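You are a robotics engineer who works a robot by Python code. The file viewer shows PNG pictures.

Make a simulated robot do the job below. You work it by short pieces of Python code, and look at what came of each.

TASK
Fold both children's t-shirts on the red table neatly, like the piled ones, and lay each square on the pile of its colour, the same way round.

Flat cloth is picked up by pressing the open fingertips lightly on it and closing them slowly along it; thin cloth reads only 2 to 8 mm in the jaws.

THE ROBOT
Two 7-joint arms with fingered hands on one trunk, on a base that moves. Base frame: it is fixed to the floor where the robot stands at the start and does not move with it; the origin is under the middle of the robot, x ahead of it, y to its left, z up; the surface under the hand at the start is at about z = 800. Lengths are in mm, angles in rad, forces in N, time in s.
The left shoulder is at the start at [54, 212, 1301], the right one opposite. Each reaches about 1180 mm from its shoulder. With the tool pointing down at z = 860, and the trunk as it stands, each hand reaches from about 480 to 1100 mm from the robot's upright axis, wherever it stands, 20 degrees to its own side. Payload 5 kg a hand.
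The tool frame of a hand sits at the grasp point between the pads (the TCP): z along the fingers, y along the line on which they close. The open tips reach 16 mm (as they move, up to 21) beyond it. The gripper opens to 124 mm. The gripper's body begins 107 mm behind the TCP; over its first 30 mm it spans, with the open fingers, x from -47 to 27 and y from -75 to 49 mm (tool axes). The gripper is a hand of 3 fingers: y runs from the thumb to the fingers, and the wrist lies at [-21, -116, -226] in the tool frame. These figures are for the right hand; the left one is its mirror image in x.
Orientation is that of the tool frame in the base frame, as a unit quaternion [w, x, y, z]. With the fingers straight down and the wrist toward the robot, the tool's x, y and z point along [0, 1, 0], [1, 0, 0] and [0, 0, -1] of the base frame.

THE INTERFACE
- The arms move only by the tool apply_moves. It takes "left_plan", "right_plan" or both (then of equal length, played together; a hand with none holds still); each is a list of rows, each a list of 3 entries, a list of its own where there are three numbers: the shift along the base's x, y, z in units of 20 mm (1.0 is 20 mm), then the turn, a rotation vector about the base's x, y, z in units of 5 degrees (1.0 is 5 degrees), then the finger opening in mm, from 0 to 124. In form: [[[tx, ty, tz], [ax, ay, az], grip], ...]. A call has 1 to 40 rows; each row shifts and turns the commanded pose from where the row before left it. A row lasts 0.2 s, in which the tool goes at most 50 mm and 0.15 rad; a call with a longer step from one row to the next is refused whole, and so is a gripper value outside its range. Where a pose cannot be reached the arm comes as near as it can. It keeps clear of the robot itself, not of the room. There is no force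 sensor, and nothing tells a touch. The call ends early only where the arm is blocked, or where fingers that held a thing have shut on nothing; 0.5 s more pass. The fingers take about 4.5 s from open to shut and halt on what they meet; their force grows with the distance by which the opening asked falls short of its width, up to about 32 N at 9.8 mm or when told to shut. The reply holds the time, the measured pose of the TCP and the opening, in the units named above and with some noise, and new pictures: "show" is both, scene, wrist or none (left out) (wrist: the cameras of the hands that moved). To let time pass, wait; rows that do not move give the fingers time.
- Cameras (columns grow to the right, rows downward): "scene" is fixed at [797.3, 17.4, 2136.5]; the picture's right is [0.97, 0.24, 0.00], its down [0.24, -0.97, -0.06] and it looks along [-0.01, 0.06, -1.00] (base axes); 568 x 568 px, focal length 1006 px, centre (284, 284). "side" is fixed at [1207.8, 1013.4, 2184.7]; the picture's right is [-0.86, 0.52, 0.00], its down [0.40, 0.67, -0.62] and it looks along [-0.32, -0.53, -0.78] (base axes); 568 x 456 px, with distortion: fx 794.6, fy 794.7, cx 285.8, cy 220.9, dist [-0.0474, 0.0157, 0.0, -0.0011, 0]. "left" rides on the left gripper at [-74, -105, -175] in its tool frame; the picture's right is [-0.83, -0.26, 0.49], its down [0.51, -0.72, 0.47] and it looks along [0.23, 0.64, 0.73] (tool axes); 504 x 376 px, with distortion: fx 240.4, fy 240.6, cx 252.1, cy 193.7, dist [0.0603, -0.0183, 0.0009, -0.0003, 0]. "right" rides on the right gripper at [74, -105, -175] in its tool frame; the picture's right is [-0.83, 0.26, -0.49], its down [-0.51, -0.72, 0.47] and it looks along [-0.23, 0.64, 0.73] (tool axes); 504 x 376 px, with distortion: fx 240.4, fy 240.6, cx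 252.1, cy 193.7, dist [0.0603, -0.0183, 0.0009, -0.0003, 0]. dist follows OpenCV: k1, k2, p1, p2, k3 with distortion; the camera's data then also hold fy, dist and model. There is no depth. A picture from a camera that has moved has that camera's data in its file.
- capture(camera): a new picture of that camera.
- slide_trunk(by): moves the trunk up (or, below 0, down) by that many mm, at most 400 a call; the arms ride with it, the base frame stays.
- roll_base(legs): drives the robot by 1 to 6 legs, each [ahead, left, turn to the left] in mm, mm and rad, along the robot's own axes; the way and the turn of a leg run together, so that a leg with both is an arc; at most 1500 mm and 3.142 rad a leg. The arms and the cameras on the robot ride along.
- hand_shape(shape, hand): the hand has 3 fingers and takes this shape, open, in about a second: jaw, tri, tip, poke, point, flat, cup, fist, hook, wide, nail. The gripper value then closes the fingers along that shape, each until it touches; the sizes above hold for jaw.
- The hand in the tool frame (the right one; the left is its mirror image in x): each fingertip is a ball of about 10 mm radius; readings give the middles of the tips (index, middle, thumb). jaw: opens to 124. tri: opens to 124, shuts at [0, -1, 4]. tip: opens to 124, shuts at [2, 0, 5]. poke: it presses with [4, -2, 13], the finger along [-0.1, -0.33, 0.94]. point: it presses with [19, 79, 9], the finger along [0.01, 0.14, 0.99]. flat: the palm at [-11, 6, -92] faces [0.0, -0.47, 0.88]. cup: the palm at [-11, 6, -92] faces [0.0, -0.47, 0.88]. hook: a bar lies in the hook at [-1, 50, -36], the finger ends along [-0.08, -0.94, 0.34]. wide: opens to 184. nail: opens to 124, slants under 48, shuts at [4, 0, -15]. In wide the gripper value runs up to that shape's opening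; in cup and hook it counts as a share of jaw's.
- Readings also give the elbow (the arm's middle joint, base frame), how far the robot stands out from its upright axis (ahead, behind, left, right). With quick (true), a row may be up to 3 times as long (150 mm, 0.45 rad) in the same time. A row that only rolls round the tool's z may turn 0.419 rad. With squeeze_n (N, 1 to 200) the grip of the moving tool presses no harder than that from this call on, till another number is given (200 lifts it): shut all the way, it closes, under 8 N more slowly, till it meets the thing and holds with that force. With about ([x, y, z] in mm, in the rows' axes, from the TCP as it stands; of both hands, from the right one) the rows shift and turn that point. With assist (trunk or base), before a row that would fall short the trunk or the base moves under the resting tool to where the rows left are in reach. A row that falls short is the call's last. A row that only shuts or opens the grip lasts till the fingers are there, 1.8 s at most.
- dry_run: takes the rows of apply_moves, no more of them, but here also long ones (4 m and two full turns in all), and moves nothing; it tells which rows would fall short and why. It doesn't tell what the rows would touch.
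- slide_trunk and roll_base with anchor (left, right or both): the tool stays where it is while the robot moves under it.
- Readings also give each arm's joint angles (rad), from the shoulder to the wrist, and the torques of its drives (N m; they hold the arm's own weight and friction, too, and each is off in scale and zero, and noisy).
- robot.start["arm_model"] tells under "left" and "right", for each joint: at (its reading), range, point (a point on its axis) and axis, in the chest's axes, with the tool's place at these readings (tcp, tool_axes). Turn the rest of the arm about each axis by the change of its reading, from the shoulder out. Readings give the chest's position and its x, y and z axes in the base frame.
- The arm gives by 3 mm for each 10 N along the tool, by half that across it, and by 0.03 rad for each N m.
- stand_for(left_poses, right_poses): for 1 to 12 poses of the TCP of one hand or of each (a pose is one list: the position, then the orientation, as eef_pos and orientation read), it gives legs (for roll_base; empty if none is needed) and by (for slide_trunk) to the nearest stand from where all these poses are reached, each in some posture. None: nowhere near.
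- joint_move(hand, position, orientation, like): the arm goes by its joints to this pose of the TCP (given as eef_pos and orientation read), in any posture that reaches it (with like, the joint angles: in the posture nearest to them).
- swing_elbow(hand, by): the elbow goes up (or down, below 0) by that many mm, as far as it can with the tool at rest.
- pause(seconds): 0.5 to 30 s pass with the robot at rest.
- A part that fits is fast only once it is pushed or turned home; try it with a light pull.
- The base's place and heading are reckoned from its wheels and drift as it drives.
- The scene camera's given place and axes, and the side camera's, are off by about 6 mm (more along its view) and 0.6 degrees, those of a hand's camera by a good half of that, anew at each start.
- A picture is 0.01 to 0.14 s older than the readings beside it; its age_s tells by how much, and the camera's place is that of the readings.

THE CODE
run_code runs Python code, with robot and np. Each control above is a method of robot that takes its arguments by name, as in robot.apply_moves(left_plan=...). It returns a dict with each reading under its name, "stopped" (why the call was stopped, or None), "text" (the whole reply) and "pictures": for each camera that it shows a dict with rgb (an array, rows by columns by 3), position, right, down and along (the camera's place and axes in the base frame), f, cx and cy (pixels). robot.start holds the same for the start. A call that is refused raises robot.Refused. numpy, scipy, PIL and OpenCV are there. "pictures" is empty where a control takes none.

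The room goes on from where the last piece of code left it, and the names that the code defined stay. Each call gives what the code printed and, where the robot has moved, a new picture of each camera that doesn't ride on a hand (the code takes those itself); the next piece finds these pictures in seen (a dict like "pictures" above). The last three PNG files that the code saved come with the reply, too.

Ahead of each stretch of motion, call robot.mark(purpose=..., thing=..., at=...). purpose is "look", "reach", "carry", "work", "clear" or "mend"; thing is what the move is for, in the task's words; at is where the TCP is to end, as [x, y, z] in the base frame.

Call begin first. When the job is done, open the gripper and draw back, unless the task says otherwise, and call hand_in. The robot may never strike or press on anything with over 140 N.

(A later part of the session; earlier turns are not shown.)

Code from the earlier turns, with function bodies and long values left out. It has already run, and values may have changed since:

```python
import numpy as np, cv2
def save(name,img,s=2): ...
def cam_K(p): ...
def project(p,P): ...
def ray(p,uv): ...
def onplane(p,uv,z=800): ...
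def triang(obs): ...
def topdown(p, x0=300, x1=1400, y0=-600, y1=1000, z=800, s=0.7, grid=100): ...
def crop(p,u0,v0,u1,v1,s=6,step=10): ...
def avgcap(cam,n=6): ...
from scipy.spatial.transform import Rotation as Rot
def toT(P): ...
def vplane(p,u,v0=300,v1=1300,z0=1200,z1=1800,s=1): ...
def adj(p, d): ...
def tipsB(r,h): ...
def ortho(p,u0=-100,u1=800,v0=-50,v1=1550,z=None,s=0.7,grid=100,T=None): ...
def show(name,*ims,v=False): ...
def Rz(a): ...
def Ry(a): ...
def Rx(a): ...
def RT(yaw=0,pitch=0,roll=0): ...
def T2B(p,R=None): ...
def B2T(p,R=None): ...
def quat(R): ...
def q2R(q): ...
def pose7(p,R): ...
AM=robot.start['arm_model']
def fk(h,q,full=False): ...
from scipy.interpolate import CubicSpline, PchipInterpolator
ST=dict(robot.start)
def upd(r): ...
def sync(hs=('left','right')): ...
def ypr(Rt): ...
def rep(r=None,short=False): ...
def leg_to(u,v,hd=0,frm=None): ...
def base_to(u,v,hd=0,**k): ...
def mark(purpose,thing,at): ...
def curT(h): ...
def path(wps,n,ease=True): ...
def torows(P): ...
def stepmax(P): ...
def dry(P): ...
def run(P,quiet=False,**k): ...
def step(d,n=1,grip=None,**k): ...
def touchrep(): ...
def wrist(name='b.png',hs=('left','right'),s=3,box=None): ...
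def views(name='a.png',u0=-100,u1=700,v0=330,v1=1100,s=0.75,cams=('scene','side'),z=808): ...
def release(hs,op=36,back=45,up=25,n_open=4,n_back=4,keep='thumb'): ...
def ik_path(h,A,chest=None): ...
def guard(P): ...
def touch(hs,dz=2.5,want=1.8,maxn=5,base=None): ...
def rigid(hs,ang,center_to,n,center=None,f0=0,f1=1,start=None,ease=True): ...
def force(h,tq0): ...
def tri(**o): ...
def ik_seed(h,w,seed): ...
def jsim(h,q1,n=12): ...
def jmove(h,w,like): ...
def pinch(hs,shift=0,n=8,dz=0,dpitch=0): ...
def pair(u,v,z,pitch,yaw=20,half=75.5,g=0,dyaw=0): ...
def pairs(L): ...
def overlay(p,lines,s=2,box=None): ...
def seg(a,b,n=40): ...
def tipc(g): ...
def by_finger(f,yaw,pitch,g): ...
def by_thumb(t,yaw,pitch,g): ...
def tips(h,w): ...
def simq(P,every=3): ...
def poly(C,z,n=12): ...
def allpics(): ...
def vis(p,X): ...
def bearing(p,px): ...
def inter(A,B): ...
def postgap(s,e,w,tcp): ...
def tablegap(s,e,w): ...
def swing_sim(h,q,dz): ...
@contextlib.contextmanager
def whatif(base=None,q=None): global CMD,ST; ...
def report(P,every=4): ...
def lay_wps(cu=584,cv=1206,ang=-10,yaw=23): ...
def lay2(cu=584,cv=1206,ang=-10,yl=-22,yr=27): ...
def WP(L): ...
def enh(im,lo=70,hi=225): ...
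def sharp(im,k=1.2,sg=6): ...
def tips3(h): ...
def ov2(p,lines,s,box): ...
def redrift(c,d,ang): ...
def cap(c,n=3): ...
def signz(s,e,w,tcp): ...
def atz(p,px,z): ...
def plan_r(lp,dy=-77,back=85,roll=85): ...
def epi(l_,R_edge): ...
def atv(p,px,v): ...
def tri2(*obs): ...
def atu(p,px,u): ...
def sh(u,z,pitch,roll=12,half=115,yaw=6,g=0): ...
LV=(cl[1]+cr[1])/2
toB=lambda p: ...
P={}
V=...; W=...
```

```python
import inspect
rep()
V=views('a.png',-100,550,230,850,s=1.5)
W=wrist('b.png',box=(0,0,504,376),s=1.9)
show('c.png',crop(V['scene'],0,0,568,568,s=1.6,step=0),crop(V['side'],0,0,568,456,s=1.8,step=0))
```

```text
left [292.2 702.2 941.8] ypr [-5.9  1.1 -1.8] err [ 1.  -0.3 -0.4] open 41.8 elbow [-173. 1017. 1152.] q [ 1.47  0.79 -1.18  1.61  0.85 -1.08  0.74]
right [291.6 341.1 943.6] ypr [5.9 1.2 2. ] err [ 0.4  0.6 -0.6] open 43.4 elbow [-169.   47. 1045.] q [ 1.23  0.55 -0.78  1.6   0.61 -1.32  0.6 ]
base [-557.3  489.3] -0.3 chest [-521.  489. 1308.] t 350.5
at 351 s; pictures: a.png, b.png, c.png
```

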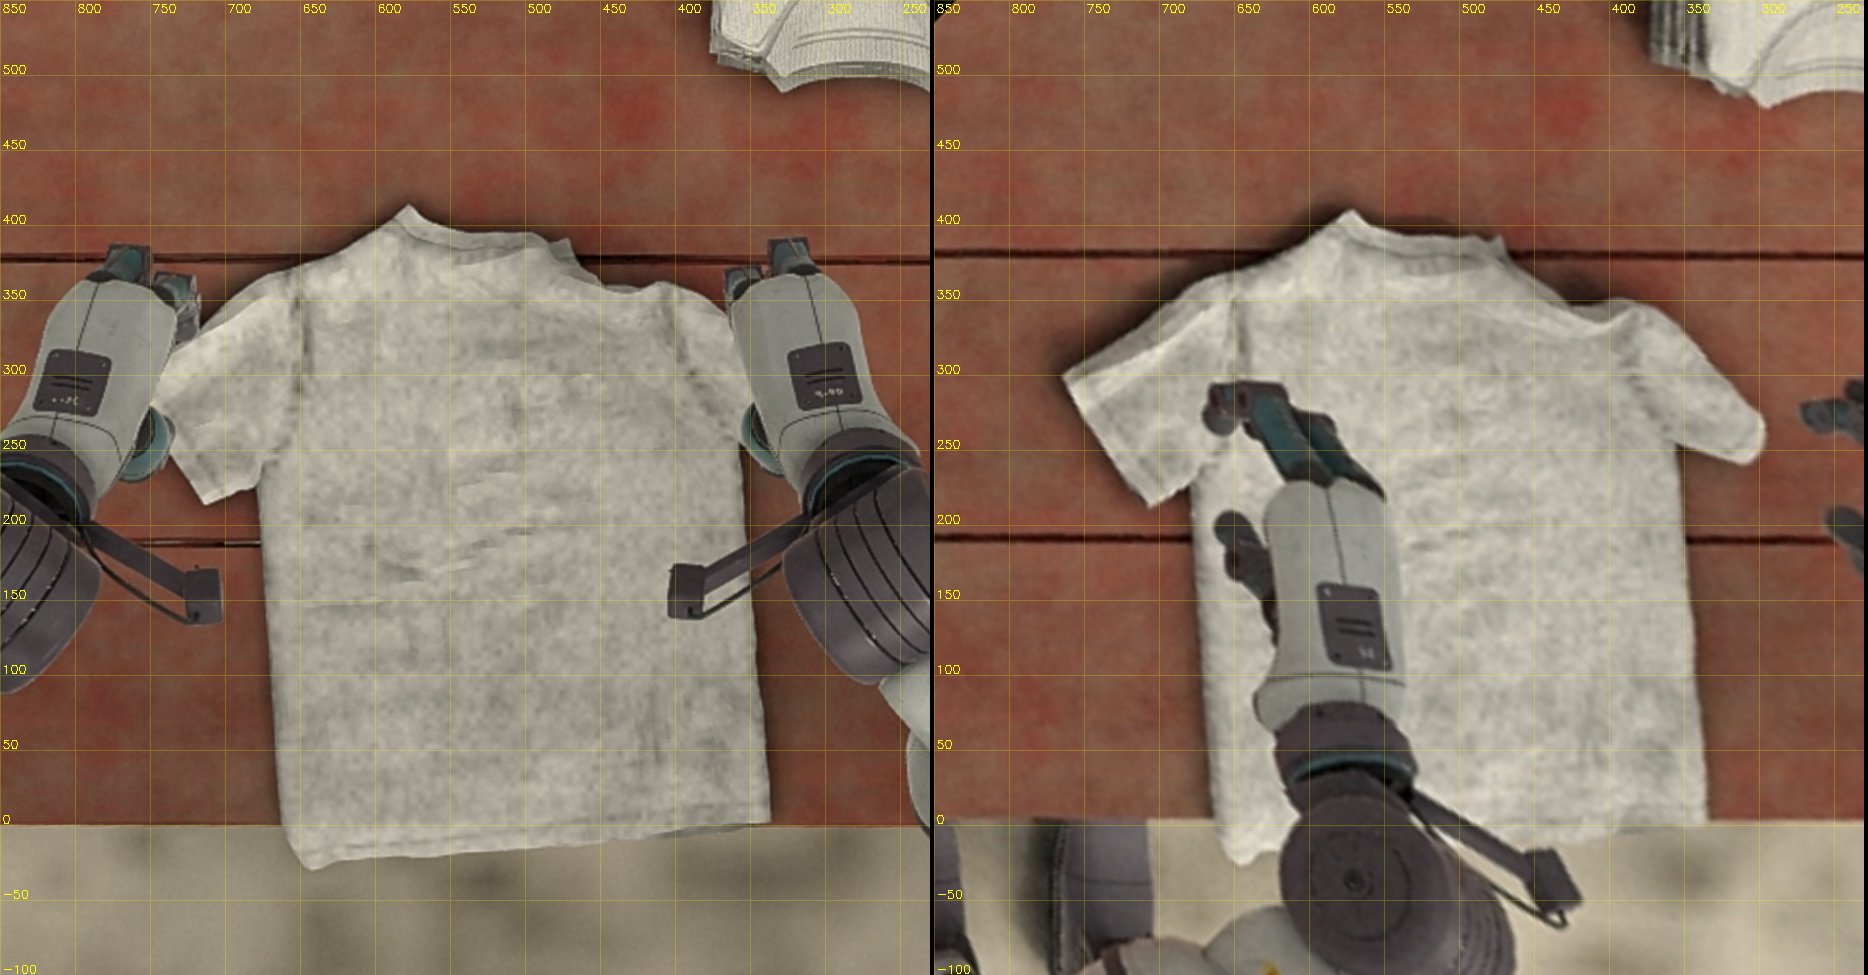

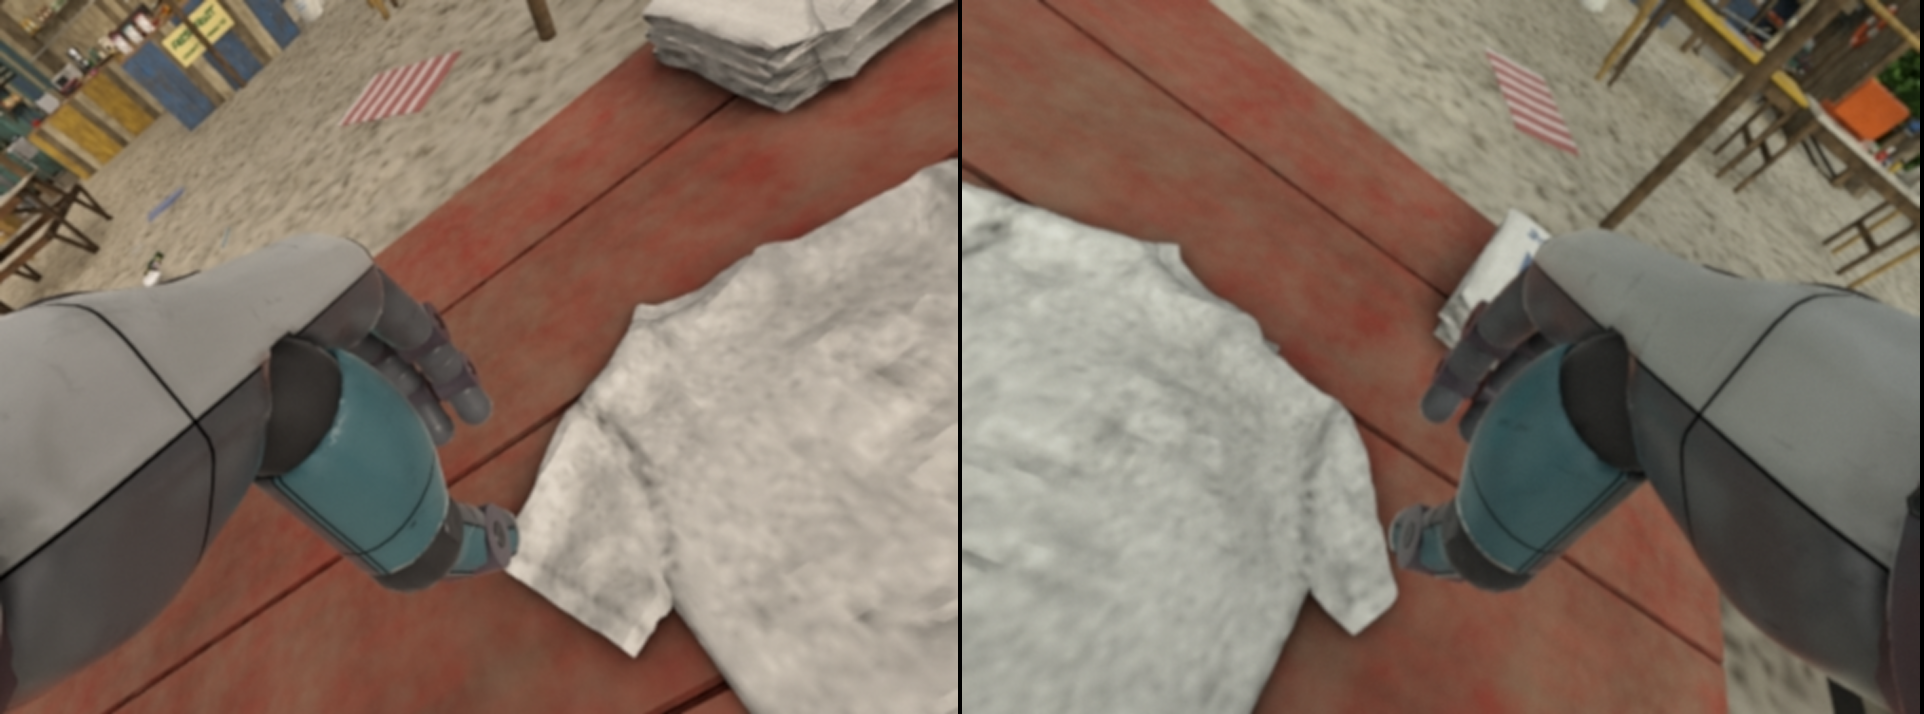

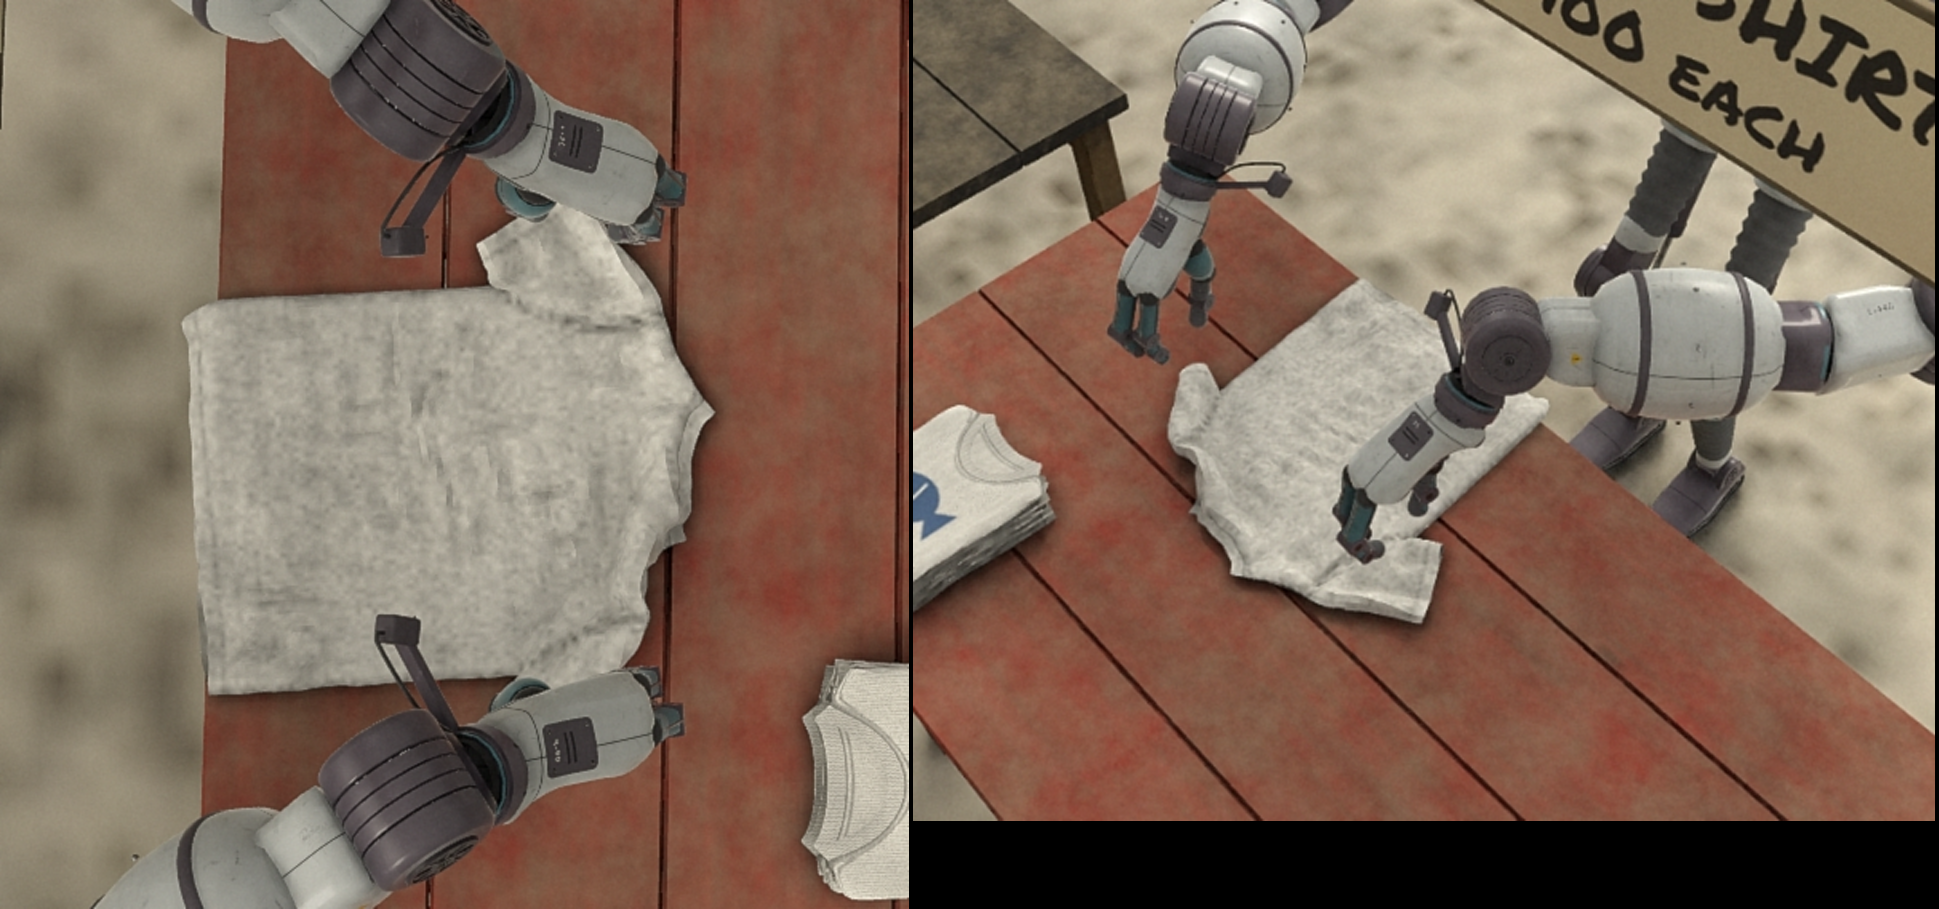

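```python
SH=dict(o=np.array([-12,499.5]),a=3.8)
def SV(s,t):
    a=np.radians(SH['a']); return SH['o']+s*np.array([np.cos(a),np.sin(a)])+t*np.array([-np.sin(a),np.cos(a)])
def toS(p):
    a=np.radians(SH['a']); d=np.array(p[:2],float)-SH['o']; return np.array([d@[np.cos(a),np.sin(a)],d@[-np.sin(a),np.cos(a)]])
def rollu(w,th):
    a=np.radians(SH['a']); M=Rot.from_rotvec(np.radians(th)*np.array([np.cos(a),np.sin(a),0])).as_matrix()
    return ypr(M@RT(*w[3:6]))
def easef(n,a=None):
    t=np.arange(1,n+1)/n; a=a or min(0.25,2.5/n); vmax=1/(1-a)
    return np.where(t<a,vmax*t*t/(2*a),np.where(t>1-a,1-vmax*(1-t)**2/(2*a),vmax*(t-a/2)))
def sidefold(hs,ws,hh,wh,ts_end,th_end,yaw_end,n=22,roll=120,zs_end=832,zh_end=824,Hs=None,Hh=None,pe=-30,ds=0,dh=0):
    "hs: sleeve hand from pose ws; hh: hem hand from pose wh"
    s1,t1=toS(ws);s2,t2=toS(wh);A=[];B=[]
    r1=(t1-ts_end)/2;r2=(t2-th_end)/2
    Hs=Hs or abs(r1)*0.95;Hh=Hh or abs(r2)*0.95
    for f in easef(n):
        a=np.pi*f
        p=SV(s1+ds*f,t1-r1*(1-np.cos(a)));z=ws[2]+(zs_end-ws[2])*f+Hs*np.sin(a)
        A.append([*p,z,ws[3]+(yaw_end-ws[3])*f,ws[4]+(pe-ws[4])*f,ws[5],0])
        p=SV(s2+dh*f,t2-r2*(1-np.cos(a)));z=wh[2]+(zh_end-wh[2])*f+Hh*np.sin(a)
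        B.append([*p,z,*rollu(wh,roll*f),0])
    return {hs:np.array(A),hh:np.array(B)}
for p in [(296,760),(213,706),(367,653),(412,577),(390,471),(238,677),(255,355)]: print(p,toS(p).round())
Lpre=by_finger((287,712,840),-68,0,38); Lg=by_finger((287,712,809),-68,0,38); Lc=by_finger((287,712,809),-68,0,0)
Rpre=by_finger((-40,638,850),8,62,66); Rg=by_finger((3,638,818),8,70,66); Rc=by_finger((-5,638,817),8,60,0)
print(np.round([Lpre,Lg,Lc,Rpre,Rg,Rc],1)); print(tips('left',Lg),tips('right',Rg),tips('right',Rc))
P1=path({'left':[[288,715,900,-35,0,0,40],[*Lpre[:2],865,-60,0,0,38],Lpre],'right':[[130,470,935,8,22,0,55],[-40,610,880,8,50,0,66],Rpre]},20)
P2={'left':np.array([Lg,Lc]),'right':np.array([Rg,Rc])}
P3=sidefold('left',Lc,'right',Rc,-15,44,-104)
PA={h:np.vstack([P1[h],P2[h],P3[h]]) for h in P1}
report(PA,3)
print(np.round(AM['right']['range'],2))
```

```text
(296, 760) [325. 240.]
(213, 706) [238. 191.]
(367, 653) [388. 128.]
(412, 577) [428.  49.]
(390, 471) [399. -55.]
(238, 677) [261. 161.]
(255, 355) [ 257. -162.]
[[276.1 738.9 844.8 -68.    0.    0.   38. ]
 [276.1 738.9 813.8 -68.    0.    0.   38. ]
 [283.3 721.3 813.8 -68.    0.    0.    0. ]
 [-64.2 634.6 814.3   8.   62.    0.   66. ]
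 [-16.  635.3 779.2   8.   70.    0.   66. ]
 [-14.1 636.7 810.7   8.   60.    0.    0. ]]
[[279.1 708.8 809.3]
 [301.8 718.  808.8]
 [264.9 766.7 810.2]] [[  1.5 646.4 818.1]
 [  5.4 622.2 817.9]
 [-27.6 633.7 736.7]] [[ -6.4 646.4 817.2]
 [ -2.6 622.2 816.9]
 [-16.4 636.4 799.4]]
left post gap 432 table gap 176 sign top 1267 ikerr 0 min q4 0.84
   0 [291. 703. 941.  -7.   1.] q [ 1.47  0.8  -1.18  1.6   0.86 -1.08  0.72] el [-173. 1018. 1152.]
   3 [291. 706. 925. -18.   0.] q [ 1.47  0.81 -1.2   1.55  1.   -0.98  0.46] el [-176. 1021. 1153.]
   6 [289. 712. 907. -30.   0.] q [ 1.47  0.81 -1.21  1.49  1.17 -0.91  0.14] el [-177. 1022. 1152.]
   9 [286. 720. 892. -41.   0.] q [ 1.46  0.81 -1.21  1.42  1.36 -0.89 -0.18] el [-178. 1020. 1148.]
   12 [280. 732. 881. -50.   0.] q [ 1.44  0.8  -1.19  1.36  1.51 -0.92 -0.47] el [-179. 1019. 1142.]
   15 [276. 739. 866. -59.   0.] q [ 1.43  0.78 -1.16  1.29  1.63 -0.98 -0.72] el [-175. 1011. 1135.]
   18 [276. 739. 847. -67.   0.] q [ 1.42  0.74 -1.15  1.2   1.71 -1.05 -0.93] el [-165.  995. 1125.]
   21 [283. 721. 814. -68.   0.] q [ 1.4   0.68 -1.16  1.13  1.7  -1.02 -0.97] el [-156.  974. 1110.]
   24 [284. 717. 844. -71.  -3.] q [ 1.45  0.67 -1.18  1.15  1.68 -1.1  -0.96] el [-144.  971. 1128.]
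   27 [285. 691. 890. -77.  -7.] q [ 1.54  0.63 -1.22  1.16  1.65 -1.21 -0.94] el [-120.  954. 1154.]
   30 [288. 647. 919. -82. -12.] q [ 1.61  0.55 -1.26  1.14  1.61 -1.3  -0.93] el [ -93.  920. 1174.]
   33 [292. 596. 925. -88. -17.] q [ 1.66  0.45 -1.31  1.09  1.57 -1.35 -0.94] el [ -68.  872. 1185.]
   36 [295. 548. 909. -93. -21.] q [ 1.67  0.33 -1.36  1.01  1.53 -1.38 -0.99] el [ -50.  819. 1186.]
   39 [297. 515. 874. -99. -26.] q [ 1.67  0.23 -1.42  0.92  1.48 -1.38 -1.06] el [ -42.  770. 1178.]
   42 [ 298.  505.  835. -104.  -30.] q [ 1.64  0.16 -1.47  0.84  1.43 -1.36 -1.14] el [ -42.  739. 1165.]
   43 [ 298.  505.  832. -104.  -30.] q [ 1.64  0.16 -1.47  0.84  1.43 -1.36 -1.15] el [ -42.  737. 1164.]
right post gap 833 table gap 189 sign top 1196 ikerr 34 min q4 1.62
   0 [287. 344. 944.   6.   2.] q [ 1.22  0.55 -0.78  1.62  0.61 -1.32  0.61] el [-171.   45. 1043.]
   3 [228. 391. 943.   7.   9.] q [ 1.12  0.58 -0.81  1.85  0.43 -1.32  0.75] el [-202.   37. 1015.]
   6 [161. 445. 938.   8.  18.] q [ 1.01  0.56 -0.88  2.06  0.16 -1.33  0.89] el [-236.   43.  978.]
   9 [ 92. 501. 930.   8.  27.] q [ 0.88  0.52 -0.98  2.19 -0.18 -1.34  1.  ] el [-275.   65.  935.]
   12 [ 19. 560. 912.   8.  38.] q [ 0.74  0.44 -1.13  2.23 -0.61 -1.33  1.1 ] el [-327.  100.  891.]
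   15 [-38. 608. 882.   8.  49.] q [ 0.63  0.39 -1.28  2.14 -1.04 -1.26  1.28] el [-376.  127.  862.]
   18 [-63. 633. 820.   8.  61.] q [ 0.58  0.35 -1.38  1.91 -1.44 -1.25  1.59] el [-401.  143.  851.]
   21 [-14. 637. 811.   8.  60.] q [ 0.61  0.33 -1.32  1.84 -1.38 -1.18  1.61] el [-384.  155.  852.]
   24 [-14. 635. 824. -10.  59.] q [ 0.6   0.33 -1.3   1.86 -1.4  -1.19  1.78] el [-390.  153.  851.]
   27 [-13. 624. 845. -34.  51.] q [ 0.57  0.35 -1.26  1.89 -1.41 -1.2   2.09] el [-401.  146.  850.]
   30 [-12. 605. 858. -47.  38.] q [ 0.54  0.36 -1.22  1.91 -1.41 -1.21  2.41] el [-414.  137.  850.]
   33 [-10. 583. 862. -54.  23.] q [ 0.51  0.38 -1.18  1.91 -1.41 -1.22  2.74] el [-427.  129.  850.]
   36 [ -9. 562. 855. -56.   7.] q [ 0.44  0.37 -1.11  1.89 -1.43 -1.18  3.  ] el [-455.  133.  845.]
   39 [ -8. 548. 841. -56.  -9.] q [ 0.24  0.25 -0.87  1.85 -1.55 -0.96  3.  ] el [-540.  184.  831.]
   42 [ -8. 544. 825. -54. -23.] q [ 0.21  0.22 -0.83  1.81 -1.57 -0.92  3.  ] el [-554.  198.  830.]
   43 [ -8. 544. 824. -53. -24.] q [ 0.21  0.22 -0.83  1.8  -1.57 -0.92  3.  ] el [-554.  199.  830.]
[[-1.15  2.97]
 [-0.4   2.57]
 [-2.57  2.57]
 [ 0.03  2.51]
 [-2.86  2.86]
 [-2.01  2.01]
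 [-3.    3.  ]]
at 351 s; pictures: none, as the robot has not moved
```

```python
for roll in (90,105,120):
    P3=sidefold('left',Lc,'right',Rc,-15,44,-104,roll=roll,n=16)
    PA={h:np.vstack([P1[h],P2[h],P3[h]]) for h in P1}
    print(roll); dry(PA)
q2,e2=swing_sim('left',ST['left_joint angles'],-80); print(q2.round(2),e2.round())
with whatif(q={'left':q2}):
    report({'left':PA['left']},6)
```

```text
90
step [59.567  0.175]
right hand would fall short: row 36, 37, 38 (row 36: joint 7 at its end (1 is at the shoulder); short by 9.0 mm and 0.105 rad; no clear posture reaches the last pose from here; it does with the base 71.0 mm ahead and 71.0 to the left; it does with the tool turned by [-0.017, 0.0, 0.262] rad about the base axes; with assist the robot looks for a place from which the rows are in reach)
105
step [59.567  0.175]
right hand would fall short: row 34, 35, 36, 37, 38 (row 34: joint 7 at its end (1 is at the shoulder); short by 4.0 mm and 0.052 rad; the last pose is in reach with the trunk moved by 50.0 mm; with assist the robot looks for a place from which the rows are in reach)
120
step [59.567  0.175]
right hand would fall short: row 33, 34, 35, 36, 37, 38 (row 33: joint 7 at its end (1 is at the shoulder); short by 5.0 mm and 0.087 rad; another posture of the arm reaches the last pose; with assist the robot looks for a place from which the rows are in reach)
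[ 1.24  0.68 -0.81  1.61  0.72 -1.24  0.57] [-186.  980. 1071.]
left post gap 463 table gap 160 sign top 1224 ikerr 0 min q4 0.84
   0 [291. 703. 941.  -7.   1.] q [ 1.24  0.69 -0.81  1.6   0.73 -1.23  0.55] el [-187.  982. 1071.]
   6 [289. 712. 907. -30.   0.] q [ 1.25  0.71 -0.84  1.49  1.03 -1.09  0.03] el [-191.  991. 1078.]
   12 [280. 732. 881. -50.   0.] q [ 1.25  0.72 -0.84  1.36  1.32 -1.09 -0.5 ] el [-191.  992. 1079.]
   18 [276. 739. 847. -67.   0.] q [ 1.27  0.66 -0.84  1.2   1.5  -1.19 -0.93] el [-176.  971. 1073.]
   24 [284. 712. 857. -73.  -4.] q [ 1.33  0.6  -0.89  1.15  1.47 -1.27 -0.96] el [-149.  946. 1086.]
   30 [292. 588. 924. -89. -17.] q [ 1.54  0.38 -1.05  1.08  1.36 -1.49 -0.96] el [ -74.  847. 1138.]
   36 [ 298.  505.  837. -103.  -30.] q [ 1.55  0.14 -1.23  0.84  1.22 -1.46 -1.16] el [ -53.  732. 1130.]
   37 [ 298.  505.  832. -104.  -30.] q [ 1.55  0.14 -1.23  0.84  1.21 -1.46 -1.17] el [ -54.  729. 1129.]
at 351 s; pictures: scene, side
```

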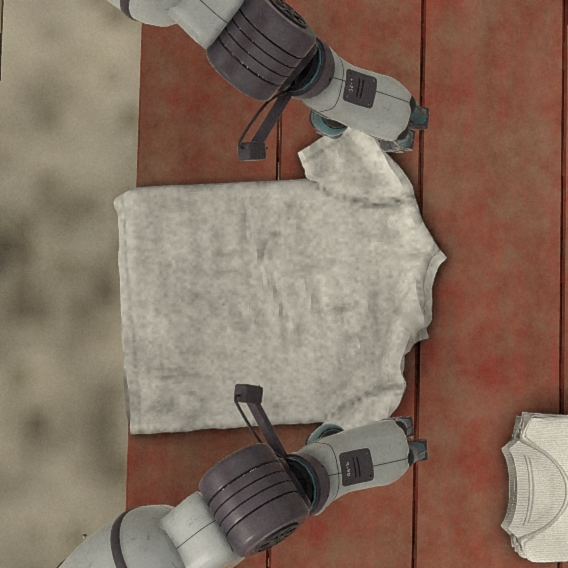

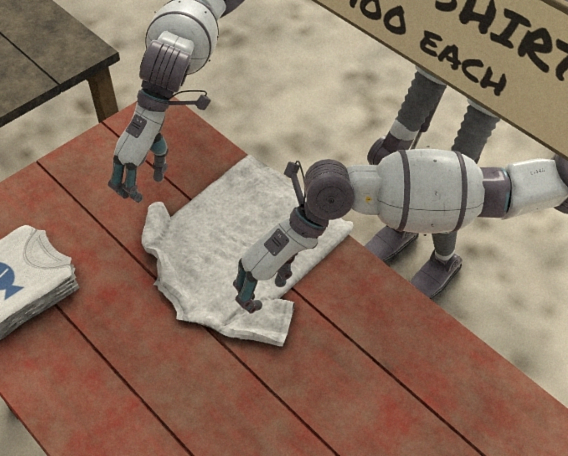

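```python
from scipy.spatial.transform import Slerp
def Ru(th):
    a=np.radians(SH['a']); return Rot.from_rotvec(np.radians(th)*np.array([np.cos(a),np.sin(a),0])).as_matrix()
def pose(p,R,g): return np.array([*p,*ypr(R),g],float)
def RH(th,pitch,yaw=0): return Ru(th)@RT(SH['a']+yaw,pitch,0)
def thumb_at(t,R,g): return pose(np.array(t,float)-R@np.array([0,-tipc(g)-1,3.6]),R,g)
def finger_at(f,R,g): return pose(np.array(f,float)-R@np.array([0,tipc(g),4.8]),R,g)
def rpath(wps,n,ease=True,start=None):
    W_={h:np.vstack([start[h] if start else curT(h)]+[np.array(w,float) for w in ws]) for h,ws in wps.items()}
    RR={h:Rot.from_matrix([RT(*w[3:6]) for w in A]) for h,A in W_.items()}
    seg=np.max([np.maximum(np.linalg.norm(np.diff(W_[h][:,:3],axis=0),axis=1),(RR[h][1:]*RR[h][:-1].inv()).magnitude()*315) for h in W_],0)+1e-3
    s=np.concatenate([[0],np.cumsum(seg)]);s/=s[-1]
    t=np.clip(easef(n) if ease else np.arange(1,n+1)/n,0,1);P={}
    for h in W_:
        X=PchipInterpolator(s,W_[h][:,[0,1,2,6]])(t);Rs=Slerp(s,RR[h])(t).as_matrix()
        P[h]=np.array([pose(x[:3],R,x[3]) for x,R in zip(X,Rs)])
    return P
# check that ypr survives these poses
for R in (RH(-180,115),RH(-90,100),RH(-10,80),RH(-180,92)): print(np.round(ypr(R)),np.abs(RT(*ypr(R))-R).max().round(6))
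def sidefold2(hs,ws,hh,ph,ts_end,th_end,yaw_end,th0,th1,p0=115,p1=80,n=26,zs_end=832,zh_end=826,Hs=None,Hh=None,pe=-30,ds=0,dh=0):
    s1,t1=toS(ws);s2,t2=toS(ph);A=[];B=[]
    r1=(t1-ts_end)/2;r2=(t2-th_end)/2
    Hs=Hs or abs(r1)*0.95;Hh=Hh or abs(r2)*0.95
    for f in easef(n):
        a=np.pi*f
        p=SV(s1+ds*f,t1-r1*(1-np.cos(a)));z=ws[2]+(zs_end-ws[2])*f+Hs*np.sin(a)
        A.append([*p,z,ws[3]+(yaw_end-ws[3])*f,ws[4]+(pe-ws[4])*f,ws[5],0])
        p=SV(s2+dh*f,t2-r2*(1-np.cos(a)));z=ph[2]+(zh_end-ph[2])*f+Hh*np.sin(a)
        B.append(pose([*p,z],RH(th0+(th1-th0)*f,p0+(p1-p0)*f),0))
    return {hs:np.array(A),hh:np.array(B)}
Rpre=thumb_at((-45,638,850),RH(-180,115),60); Rg=thumb_at((-2,638,819),RH(-180,110),60); Rc=thumb_at((-6,638,818),RH(-180,115),0)
print(np.round([Rpre,Rg,Rc],1)); print(tips('right',Rg),tips('right',Rc))
R0_=RT(*curT('right')[3:6]); rv=Rot.from_matrix(RT(*Rpre[3:6])@R0_.T).as_rotvec(); print(rv,np.degrees(np.linalg.norm(rv)))
if rv[2]<0: rv=rv*(1-2*np.pi/np.linalg.norm(rv))
mid=lambda f: Rot.from_rotvec(rv*f).as_matrix()@R0_
P1=rpath({'left':[[288,715,905,-30,0,0,40],[*Lpre[:2],870,-55,0,0,38],Lpre],'right':[pose([130,450,945],mid(0.38),50),pose([-30,590,905],mid(0.78),58),Rpre]},26)
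P2={'left':np.array([Lg,Lc]),'right':np.array([Rg,Rc])}
P3=sidefold2('left',Lc,'right',Rc[:3],-15,44,-104,-180,-15)
print(stepmax(P1))
PA={h:np.vstack([P1[h],P2[h],P3[h]]) for h in P1}
with whatif(q={'left':q2}): report(PA,4)
PB={h:np.vstack([P1[h][1::2],P2[h],P3[h][1::2]]) for h in P1}; dry(PB)
```

```text
[-176.  -65.   -0.] 0.0
[104.  -0. -90.] 0.0
[ 48.  76. -45.] 0.0
[-176.  -88.   -0.] 0.0
[[ -65.5  636.6  814.4 -176.2  -65.    -0.    60. ]
 [ -19.4  636.8  781.7 -176.2  -70.    -0.    60. ]
 [ -13.9  637.5  809.6 -176.2  -65.    -0.     0. ]]
[[-28.2 627.7 742.6]
 [-29.4 652.2 742.4]
 [ -2.  638.  819. ]] [[-13.5 629.  798.6]
 [-14.6 653.5 798.4]
 [ -6.  638.  818. ]]
[-1.69317192 -0.19162122  2.62300338] 179.2149023644248
(np.float64(25.610864340702793), np.float64(0.13310177456157266))
left post gap 460 table gap 160 sign top 1223 ikerr 0 min q4 0.84
   0 [291. 703. 941.  -7.   1.] q [ 1.24  0.69 -0.81  1.61  0.73 -1.23  0.56] el [-187.  982. 1071.]
   4 [290. 707. 926. -16.   1.] q [ 1.24  0.7  -0.82  1.56  0.84 -1.16  0.36] el [-191.  988. 1074.]
   8 [289. 713. 910. -27.   0.] q [ 1.24  0.72 -0.84  1.51  0.99 -1.1   0.1 ] el [-193.  992. 1077.]
   12 [285. 723. 895. -38.  -0.] q [ 1.25  0.72 -0.84  1.45  1.15 -1.07 -0.17] el [-195.  995. 1078.]
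   16 [278. 735. 880. -48.  -0.] q [ 1.24  0.73 -0.84  1.38  1.3  -1.08 -0.45] el [-196.  996. 1078.]
   20 [276. 739. 864. -59.  -0.] q [ 1.25  0.7  -0.83  1.29  1.42 -1.13 -0.72] el [-187.  986. 1076.]
   24 [276. 739. 846. -67.  -0.] q [ 1.27  0.66 -0.84  1.2   1.5  -1.19 -0.93] el [-176.  970. 1073.]
   28 [283. 721. 817. -68.  -0.] q [ 1.26  0.61 -0.85  1.13  1.48 -1.17 -0.97] el [-167.  950. 1063.]
   32 [284. 708. 866. -74.  -5.] q [ 1.35  0.59 -0.9   1.15  1.46 -1.29 -0.95] el [-144.  943. 1091.]
   36 [287. 668. 908. -80. -10.] q [ 1.44  0.53 -0.96  1.15  1.42 -1.41 -0.94] el [-114.  915. 1116.]
   40 [290. 613. 926. -86. -15.] q [ 1.52  0.43 -1.02  1.11  1.38 -1.48 -0.95] el [ -84.  870. 1133.]
   44 [294. 558. 915. -92. -20.] q [ 1.55  0.31 -1.09  1.03  1.32 -1.5  -0.99] el [ -63.  816. 1141.]
   48 [297. 518. 879. -98. -25.] q [ 1.56  0.21 -1.17  0.93  1.27 -1.49 -1.08] el [ -53.  764. 1139.]
   52 [ 298.  505.  835. -104.  -30.] q [ 1.55  0.14 -1.23  0.84  1.21 -1.46 -1.17] el [ -53.  731. 1130.]
   53 [ 298.  505.  832. -104.  -30.] q [ 1.55  0.14 -1.23  0.84  1.21 -1.46 -1.17] el [ -54.  729. 1129.]
right post gap 800 table gap 170 sign top 1250 ikerr 0 min q4 1.61
   0 [287. 343. 944.   7.   1.] q [ 1.23  0.55 -0.79  1.61  0.62 -1.32  0.58] el [-168.   45. 1046.]
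   4 [222. 384. 945.  30.  -2.] q [ 1.27  0.59 -0.93  1.78  0.65 -1.37  0.3 ] el [-167.   34. 1059.]
   8 [151. 434. 945.  54. -12.] q [ 1.33  0.58 -1.1   1.94  0.66 -1.45  0.  ] el [-152.   40. 1075.]
   12 [ 77. 492. 941.  77. -26.] q [ 1.41  0.51 -1.29  2.07  0.65 -1.55 -0.28] el [-124.   73. 1089.]
   16 [  3. 556. 922. 101. -42.] q [ 1.48  0.37 -1.51  2.14  0.63 -1.64 -0.54] el [ -93.  134. 1097.]
   20 [-43. 605. 889. 134. -58.] q [ 1.54  0.24 -1.72  2.13  0.63 -1.66 -0.83] el [ -70.  197. 1111.]
   24 [ -65.  635.  819. -179.  -65.] q [ 1.57  0.13 -1.94  2.04  0.59 -1.59 -1.13] el [ -62.  244. 1114.]
   28 [ -14.  637.  811. -179.  -65.] q [ 1.59  0.16 -1.93  1.96  0.6  -1.48 -1.21] el [ -58.  231. 1127.]
   32 [-14. 632. 834. 132. -58.] q [ 1.51  0.37 -1.88  2.11  0.25 -1.2  -1.01] el [ -91.  134. 1100.]
   36 [-12. 615. 853. 110. -34.] q [ 1.28  0.58 -1.75  2.16 -0.24 -0.87 -0.7 ] el [-176.   44. 1038.]
   40 [-11. 591. 862. 101.  -7.] q [ 0.87  0.67 -1.42  2.1  -0.89 -0.55 -0.15] el [-308.    8.  954.]
   44 [ -9. 567. 859.  95.  21.] q [ 0.56  0.6  -1.15  1.99 -1.73 -0.53  0.82] el [-412.   35.  896.]
   48 [ -8. 550. 845.  87.  48.] q [ 0.54  0.54 -1.2   1.86 -1.91 -0.89  1.36] el [-416.   60.  881.]
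   52 [ -8. 544. 827.  63.  71.] q [ 0.51  0.46 -1.18  1.79 -1.89 -1.1   1.71] el [-430.   96.  862.]
   53 [ -8. 544. 826.  60.  72.] q [ 0.5   0.45 -1.18  1.78 -1.89 -1.11  1.73] el [-431.   98.  861.]
step [56.56   0.266]
every row is in reach
at 351 s; pictures: scene, side
```

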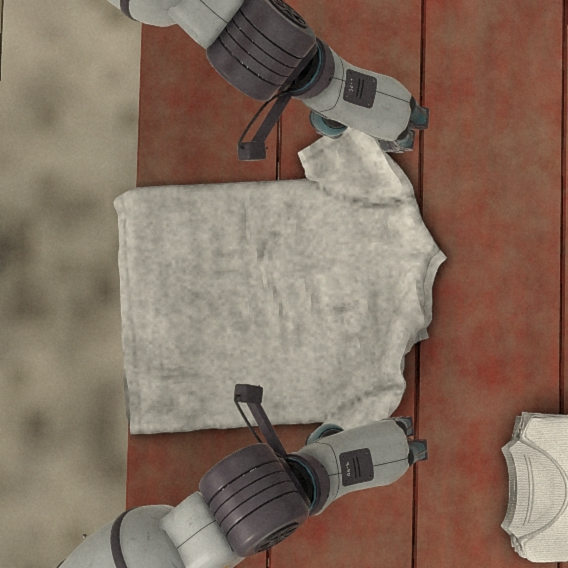

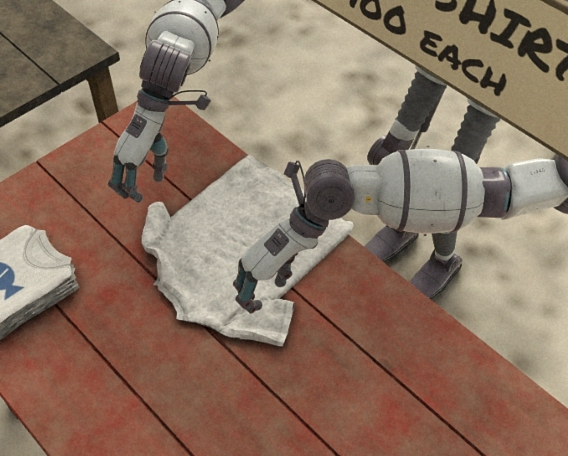

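```python
mark('reach','left sleeve and left hem corner of the white t-shirt',Lg[:3])
r=robot.swing_elbow(hand='left',by=-75);upd(r);rep(r)
print('min tip z over table',min(t[2] for w in P1['right'] for t in tips('right',w) if t[0]>-45))
if guard(P1):
    run(P1)
    V=views('a.png',-150,450,400,850,s=1.7)
    W=wrist('b.png',box=(0,0,504,376),s=1.9)
```

```text
left [292.  702.7 941.4] ypr [-5.9  0.8 -1.9] err [ 0.8  0.1 -0.8] open 41.8 elbow [-184.  988. 1085.] q [ 1.28  0.71 -0.87  1.6   0.75 -1.22  0.6 ]
right [292.  341.1 943.6] ypr [5.9 1.  2. ] err [ 0.8  0.6 -0.6] open 43.4 elbow [-167.   47. 1046.] q [ 1.23  0.55 -0.78  1.6   0.62 -1.32  0.6 ]
base [-557.2  489.4] -0.3 chest [-520.  489. 1308.] t 351.8
min tip z over table 854.4
 guard left top under sign 1200 elbow end [-174.  975. 1081.] min elbow z 1081 ik err 0
 guard right top under sign 1250 elbow end [ -62.  247. 1114.] min elbow z 1046 ik err 0
left [277.2 738.7 843.5] ypr [-68.1  -0.    0. ] err [ 1.1 -0.2 -1.3] open 39.0 elbow [-173.  970. 1077.] q [ 1.28  0.66 -0.86  1.18  1.52 -1.19 -0.95]
right [-64.1 636.9 813.3] ypr [-1.762e+02 -6.530e+01  1.000e-01] err [ 1.5  0.3 -1.1] open 58.2 elbow [ -61.  248. 1116.] q [ 1.57  0.12 -1.96  2.03  0.59 -1.58 -1.14]
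base [-557.3  489.3] -0.3 chest [-520.  489. 1308.] t 357.4
at 357 s; pictures: scene, side, a.png, b.png
```

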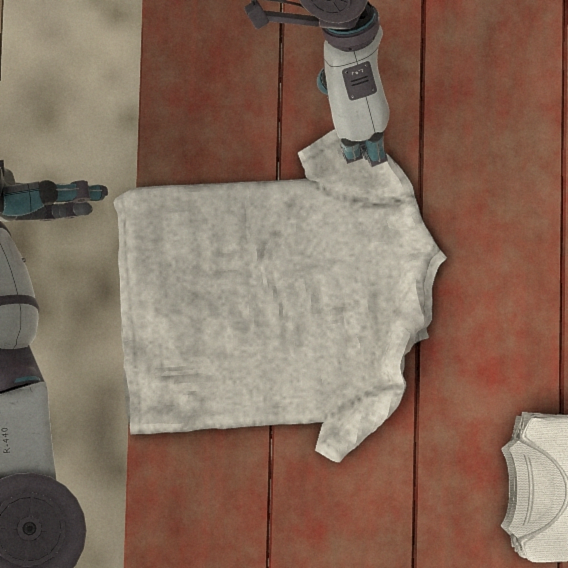

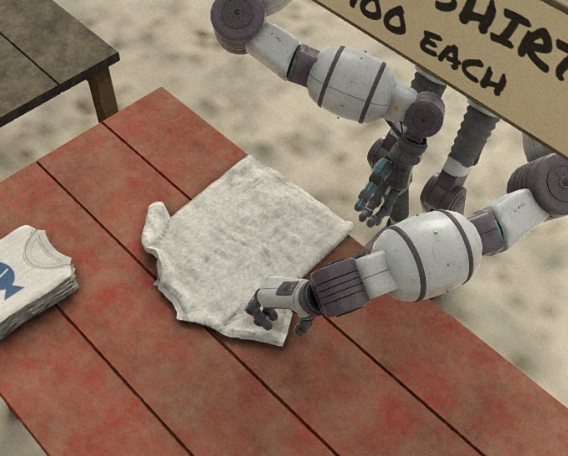

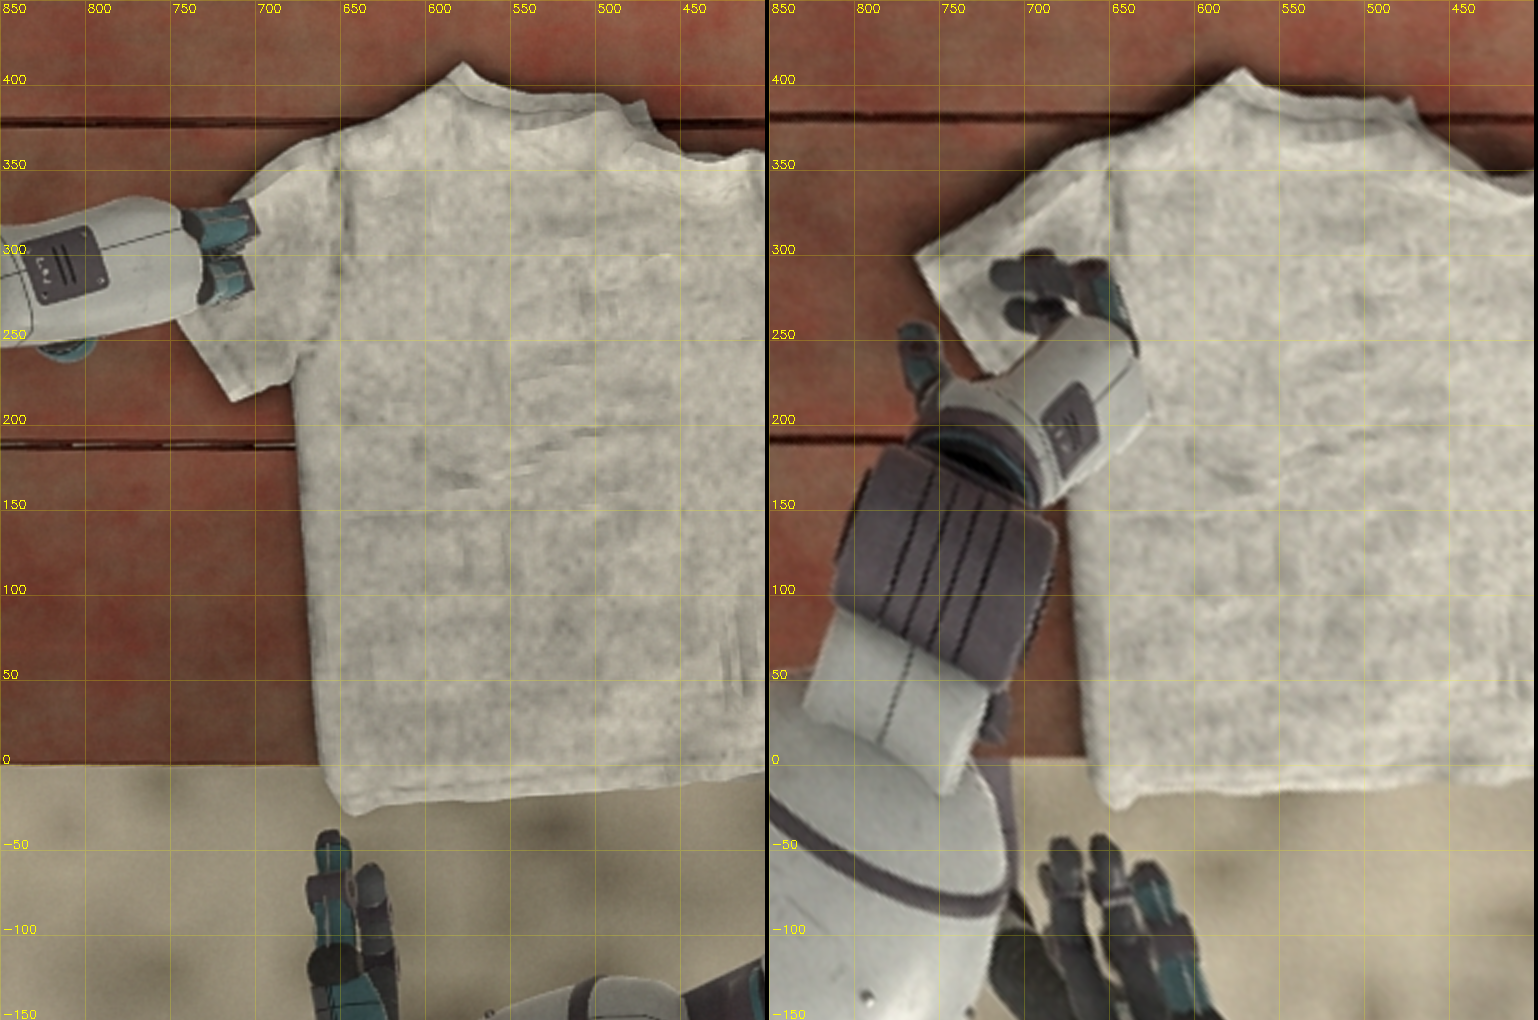

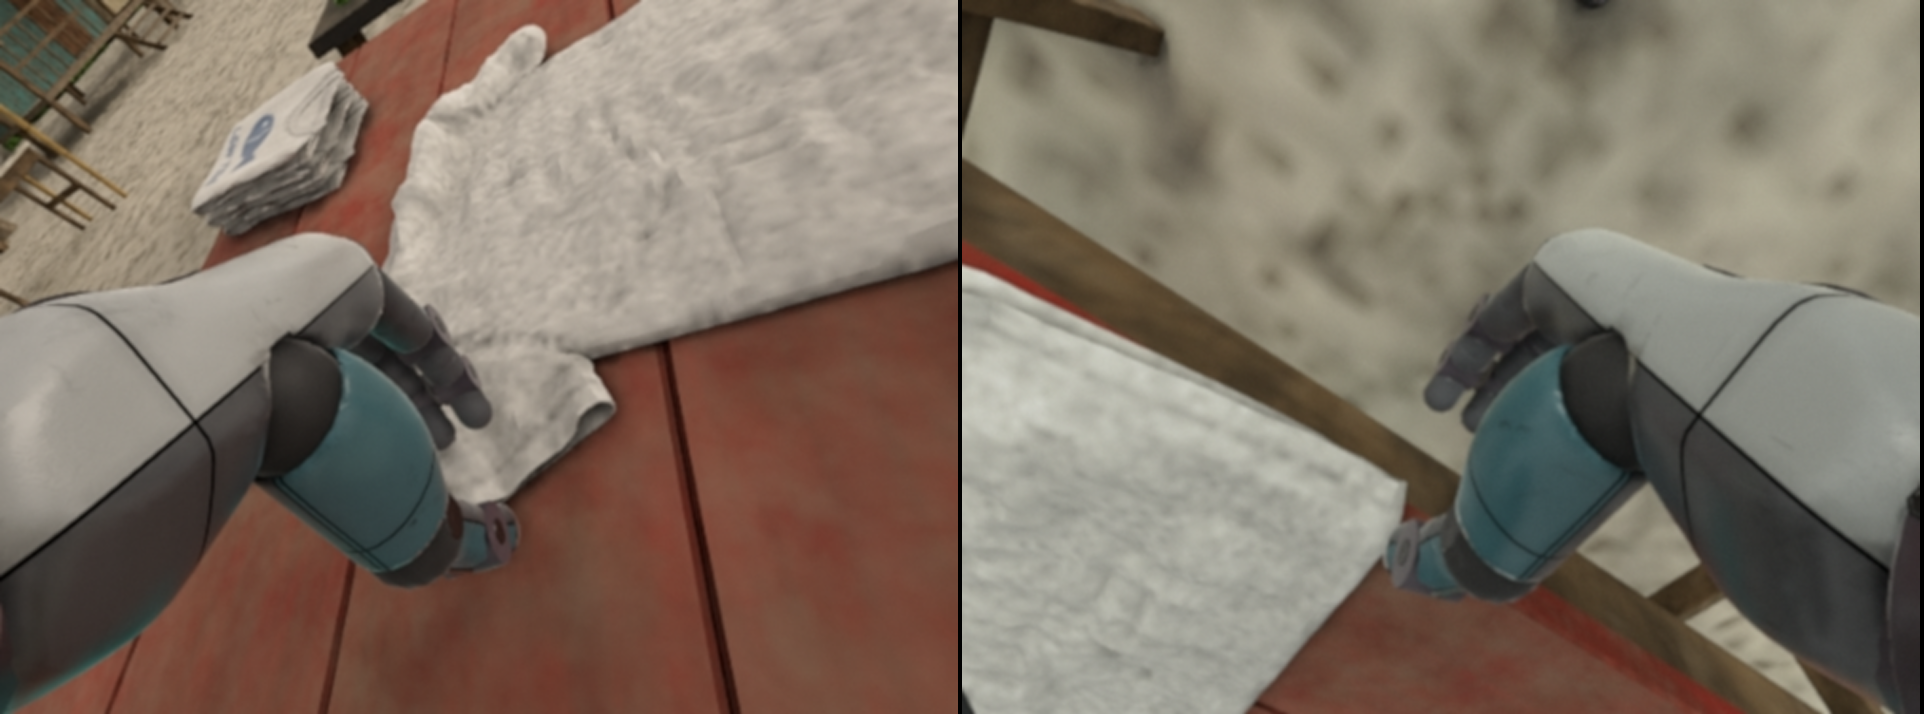

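```python
print(B2T(V['scene']['position']).round(),B2T(V['side']['position']).round())
print(np.round(tips3('right'),1),np.round(tips3('left'),1))
def pp(p,X): return np.ravel(project(p,T2B(np.array(X,float))))
for c in('scene','side'): print(c,[pp(V[c],t).round(1) for t in tips3('right')],[pp(V[c],t).round(1) for t in tips3('left')])
edge=[[0,v,802] for v in range(500,800,5)];edge2=[[0,v,772] for v in range(500,800,5)]
a=overlay(V['scene'],[(tips3('right'),(255,0,0)),(tips3('left'),(255,0,0)),(edge,(0,255,0))],s=7,box=(50,160,170,250))
b=overlay(V['side'],[(tips3('right'),(255,0,0)),(tips3('left'),(255,0,0)),(edge,(0,255,0))],s=7,box=(310,170,410,260))
c=overlay(W['right'],[(tips3('right'),(255,0,0)),(edge,(0,255,0)),(edge2,(0,255,255))],s=5,box=(120,180,330,340))
show('a.png',a,b);show('b.png',c,crop(W['right'],170,220,270,320,s=8))
show('c.png',crop(V['scene'],90,170,150,230,s=10),crop(V['side'],320,195,380,255,s=10))
```

```text
[ 207.  458. 2135.] [ 827. 1339. 2183.]
[[-75.3 628.7 775.8]
 [-76.1 652.5 775.6]
 [-44.8 638.6 848.6]] [[280.1 709.3 838.7]
 [303.2 717.9 838.8]
 [265.9 767.5 839.3]]
scene [array([ 83.7, 213.9]), array([ 83.7, 196.6]), array([ 96.1, 199.5])] [array([348.7, 152.1]), array([366.5, 145.9]), array([338.6, 107.6])]
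side [array([360.4, 214.8]), array([368.3, 220.5]), array([356.4, 203.9])] [array([269.5, 314.5]), array([263.9, 324.1]), array([295.1, 328.4])]
at 357 s; pictures: a.png, b.png, c.png
```

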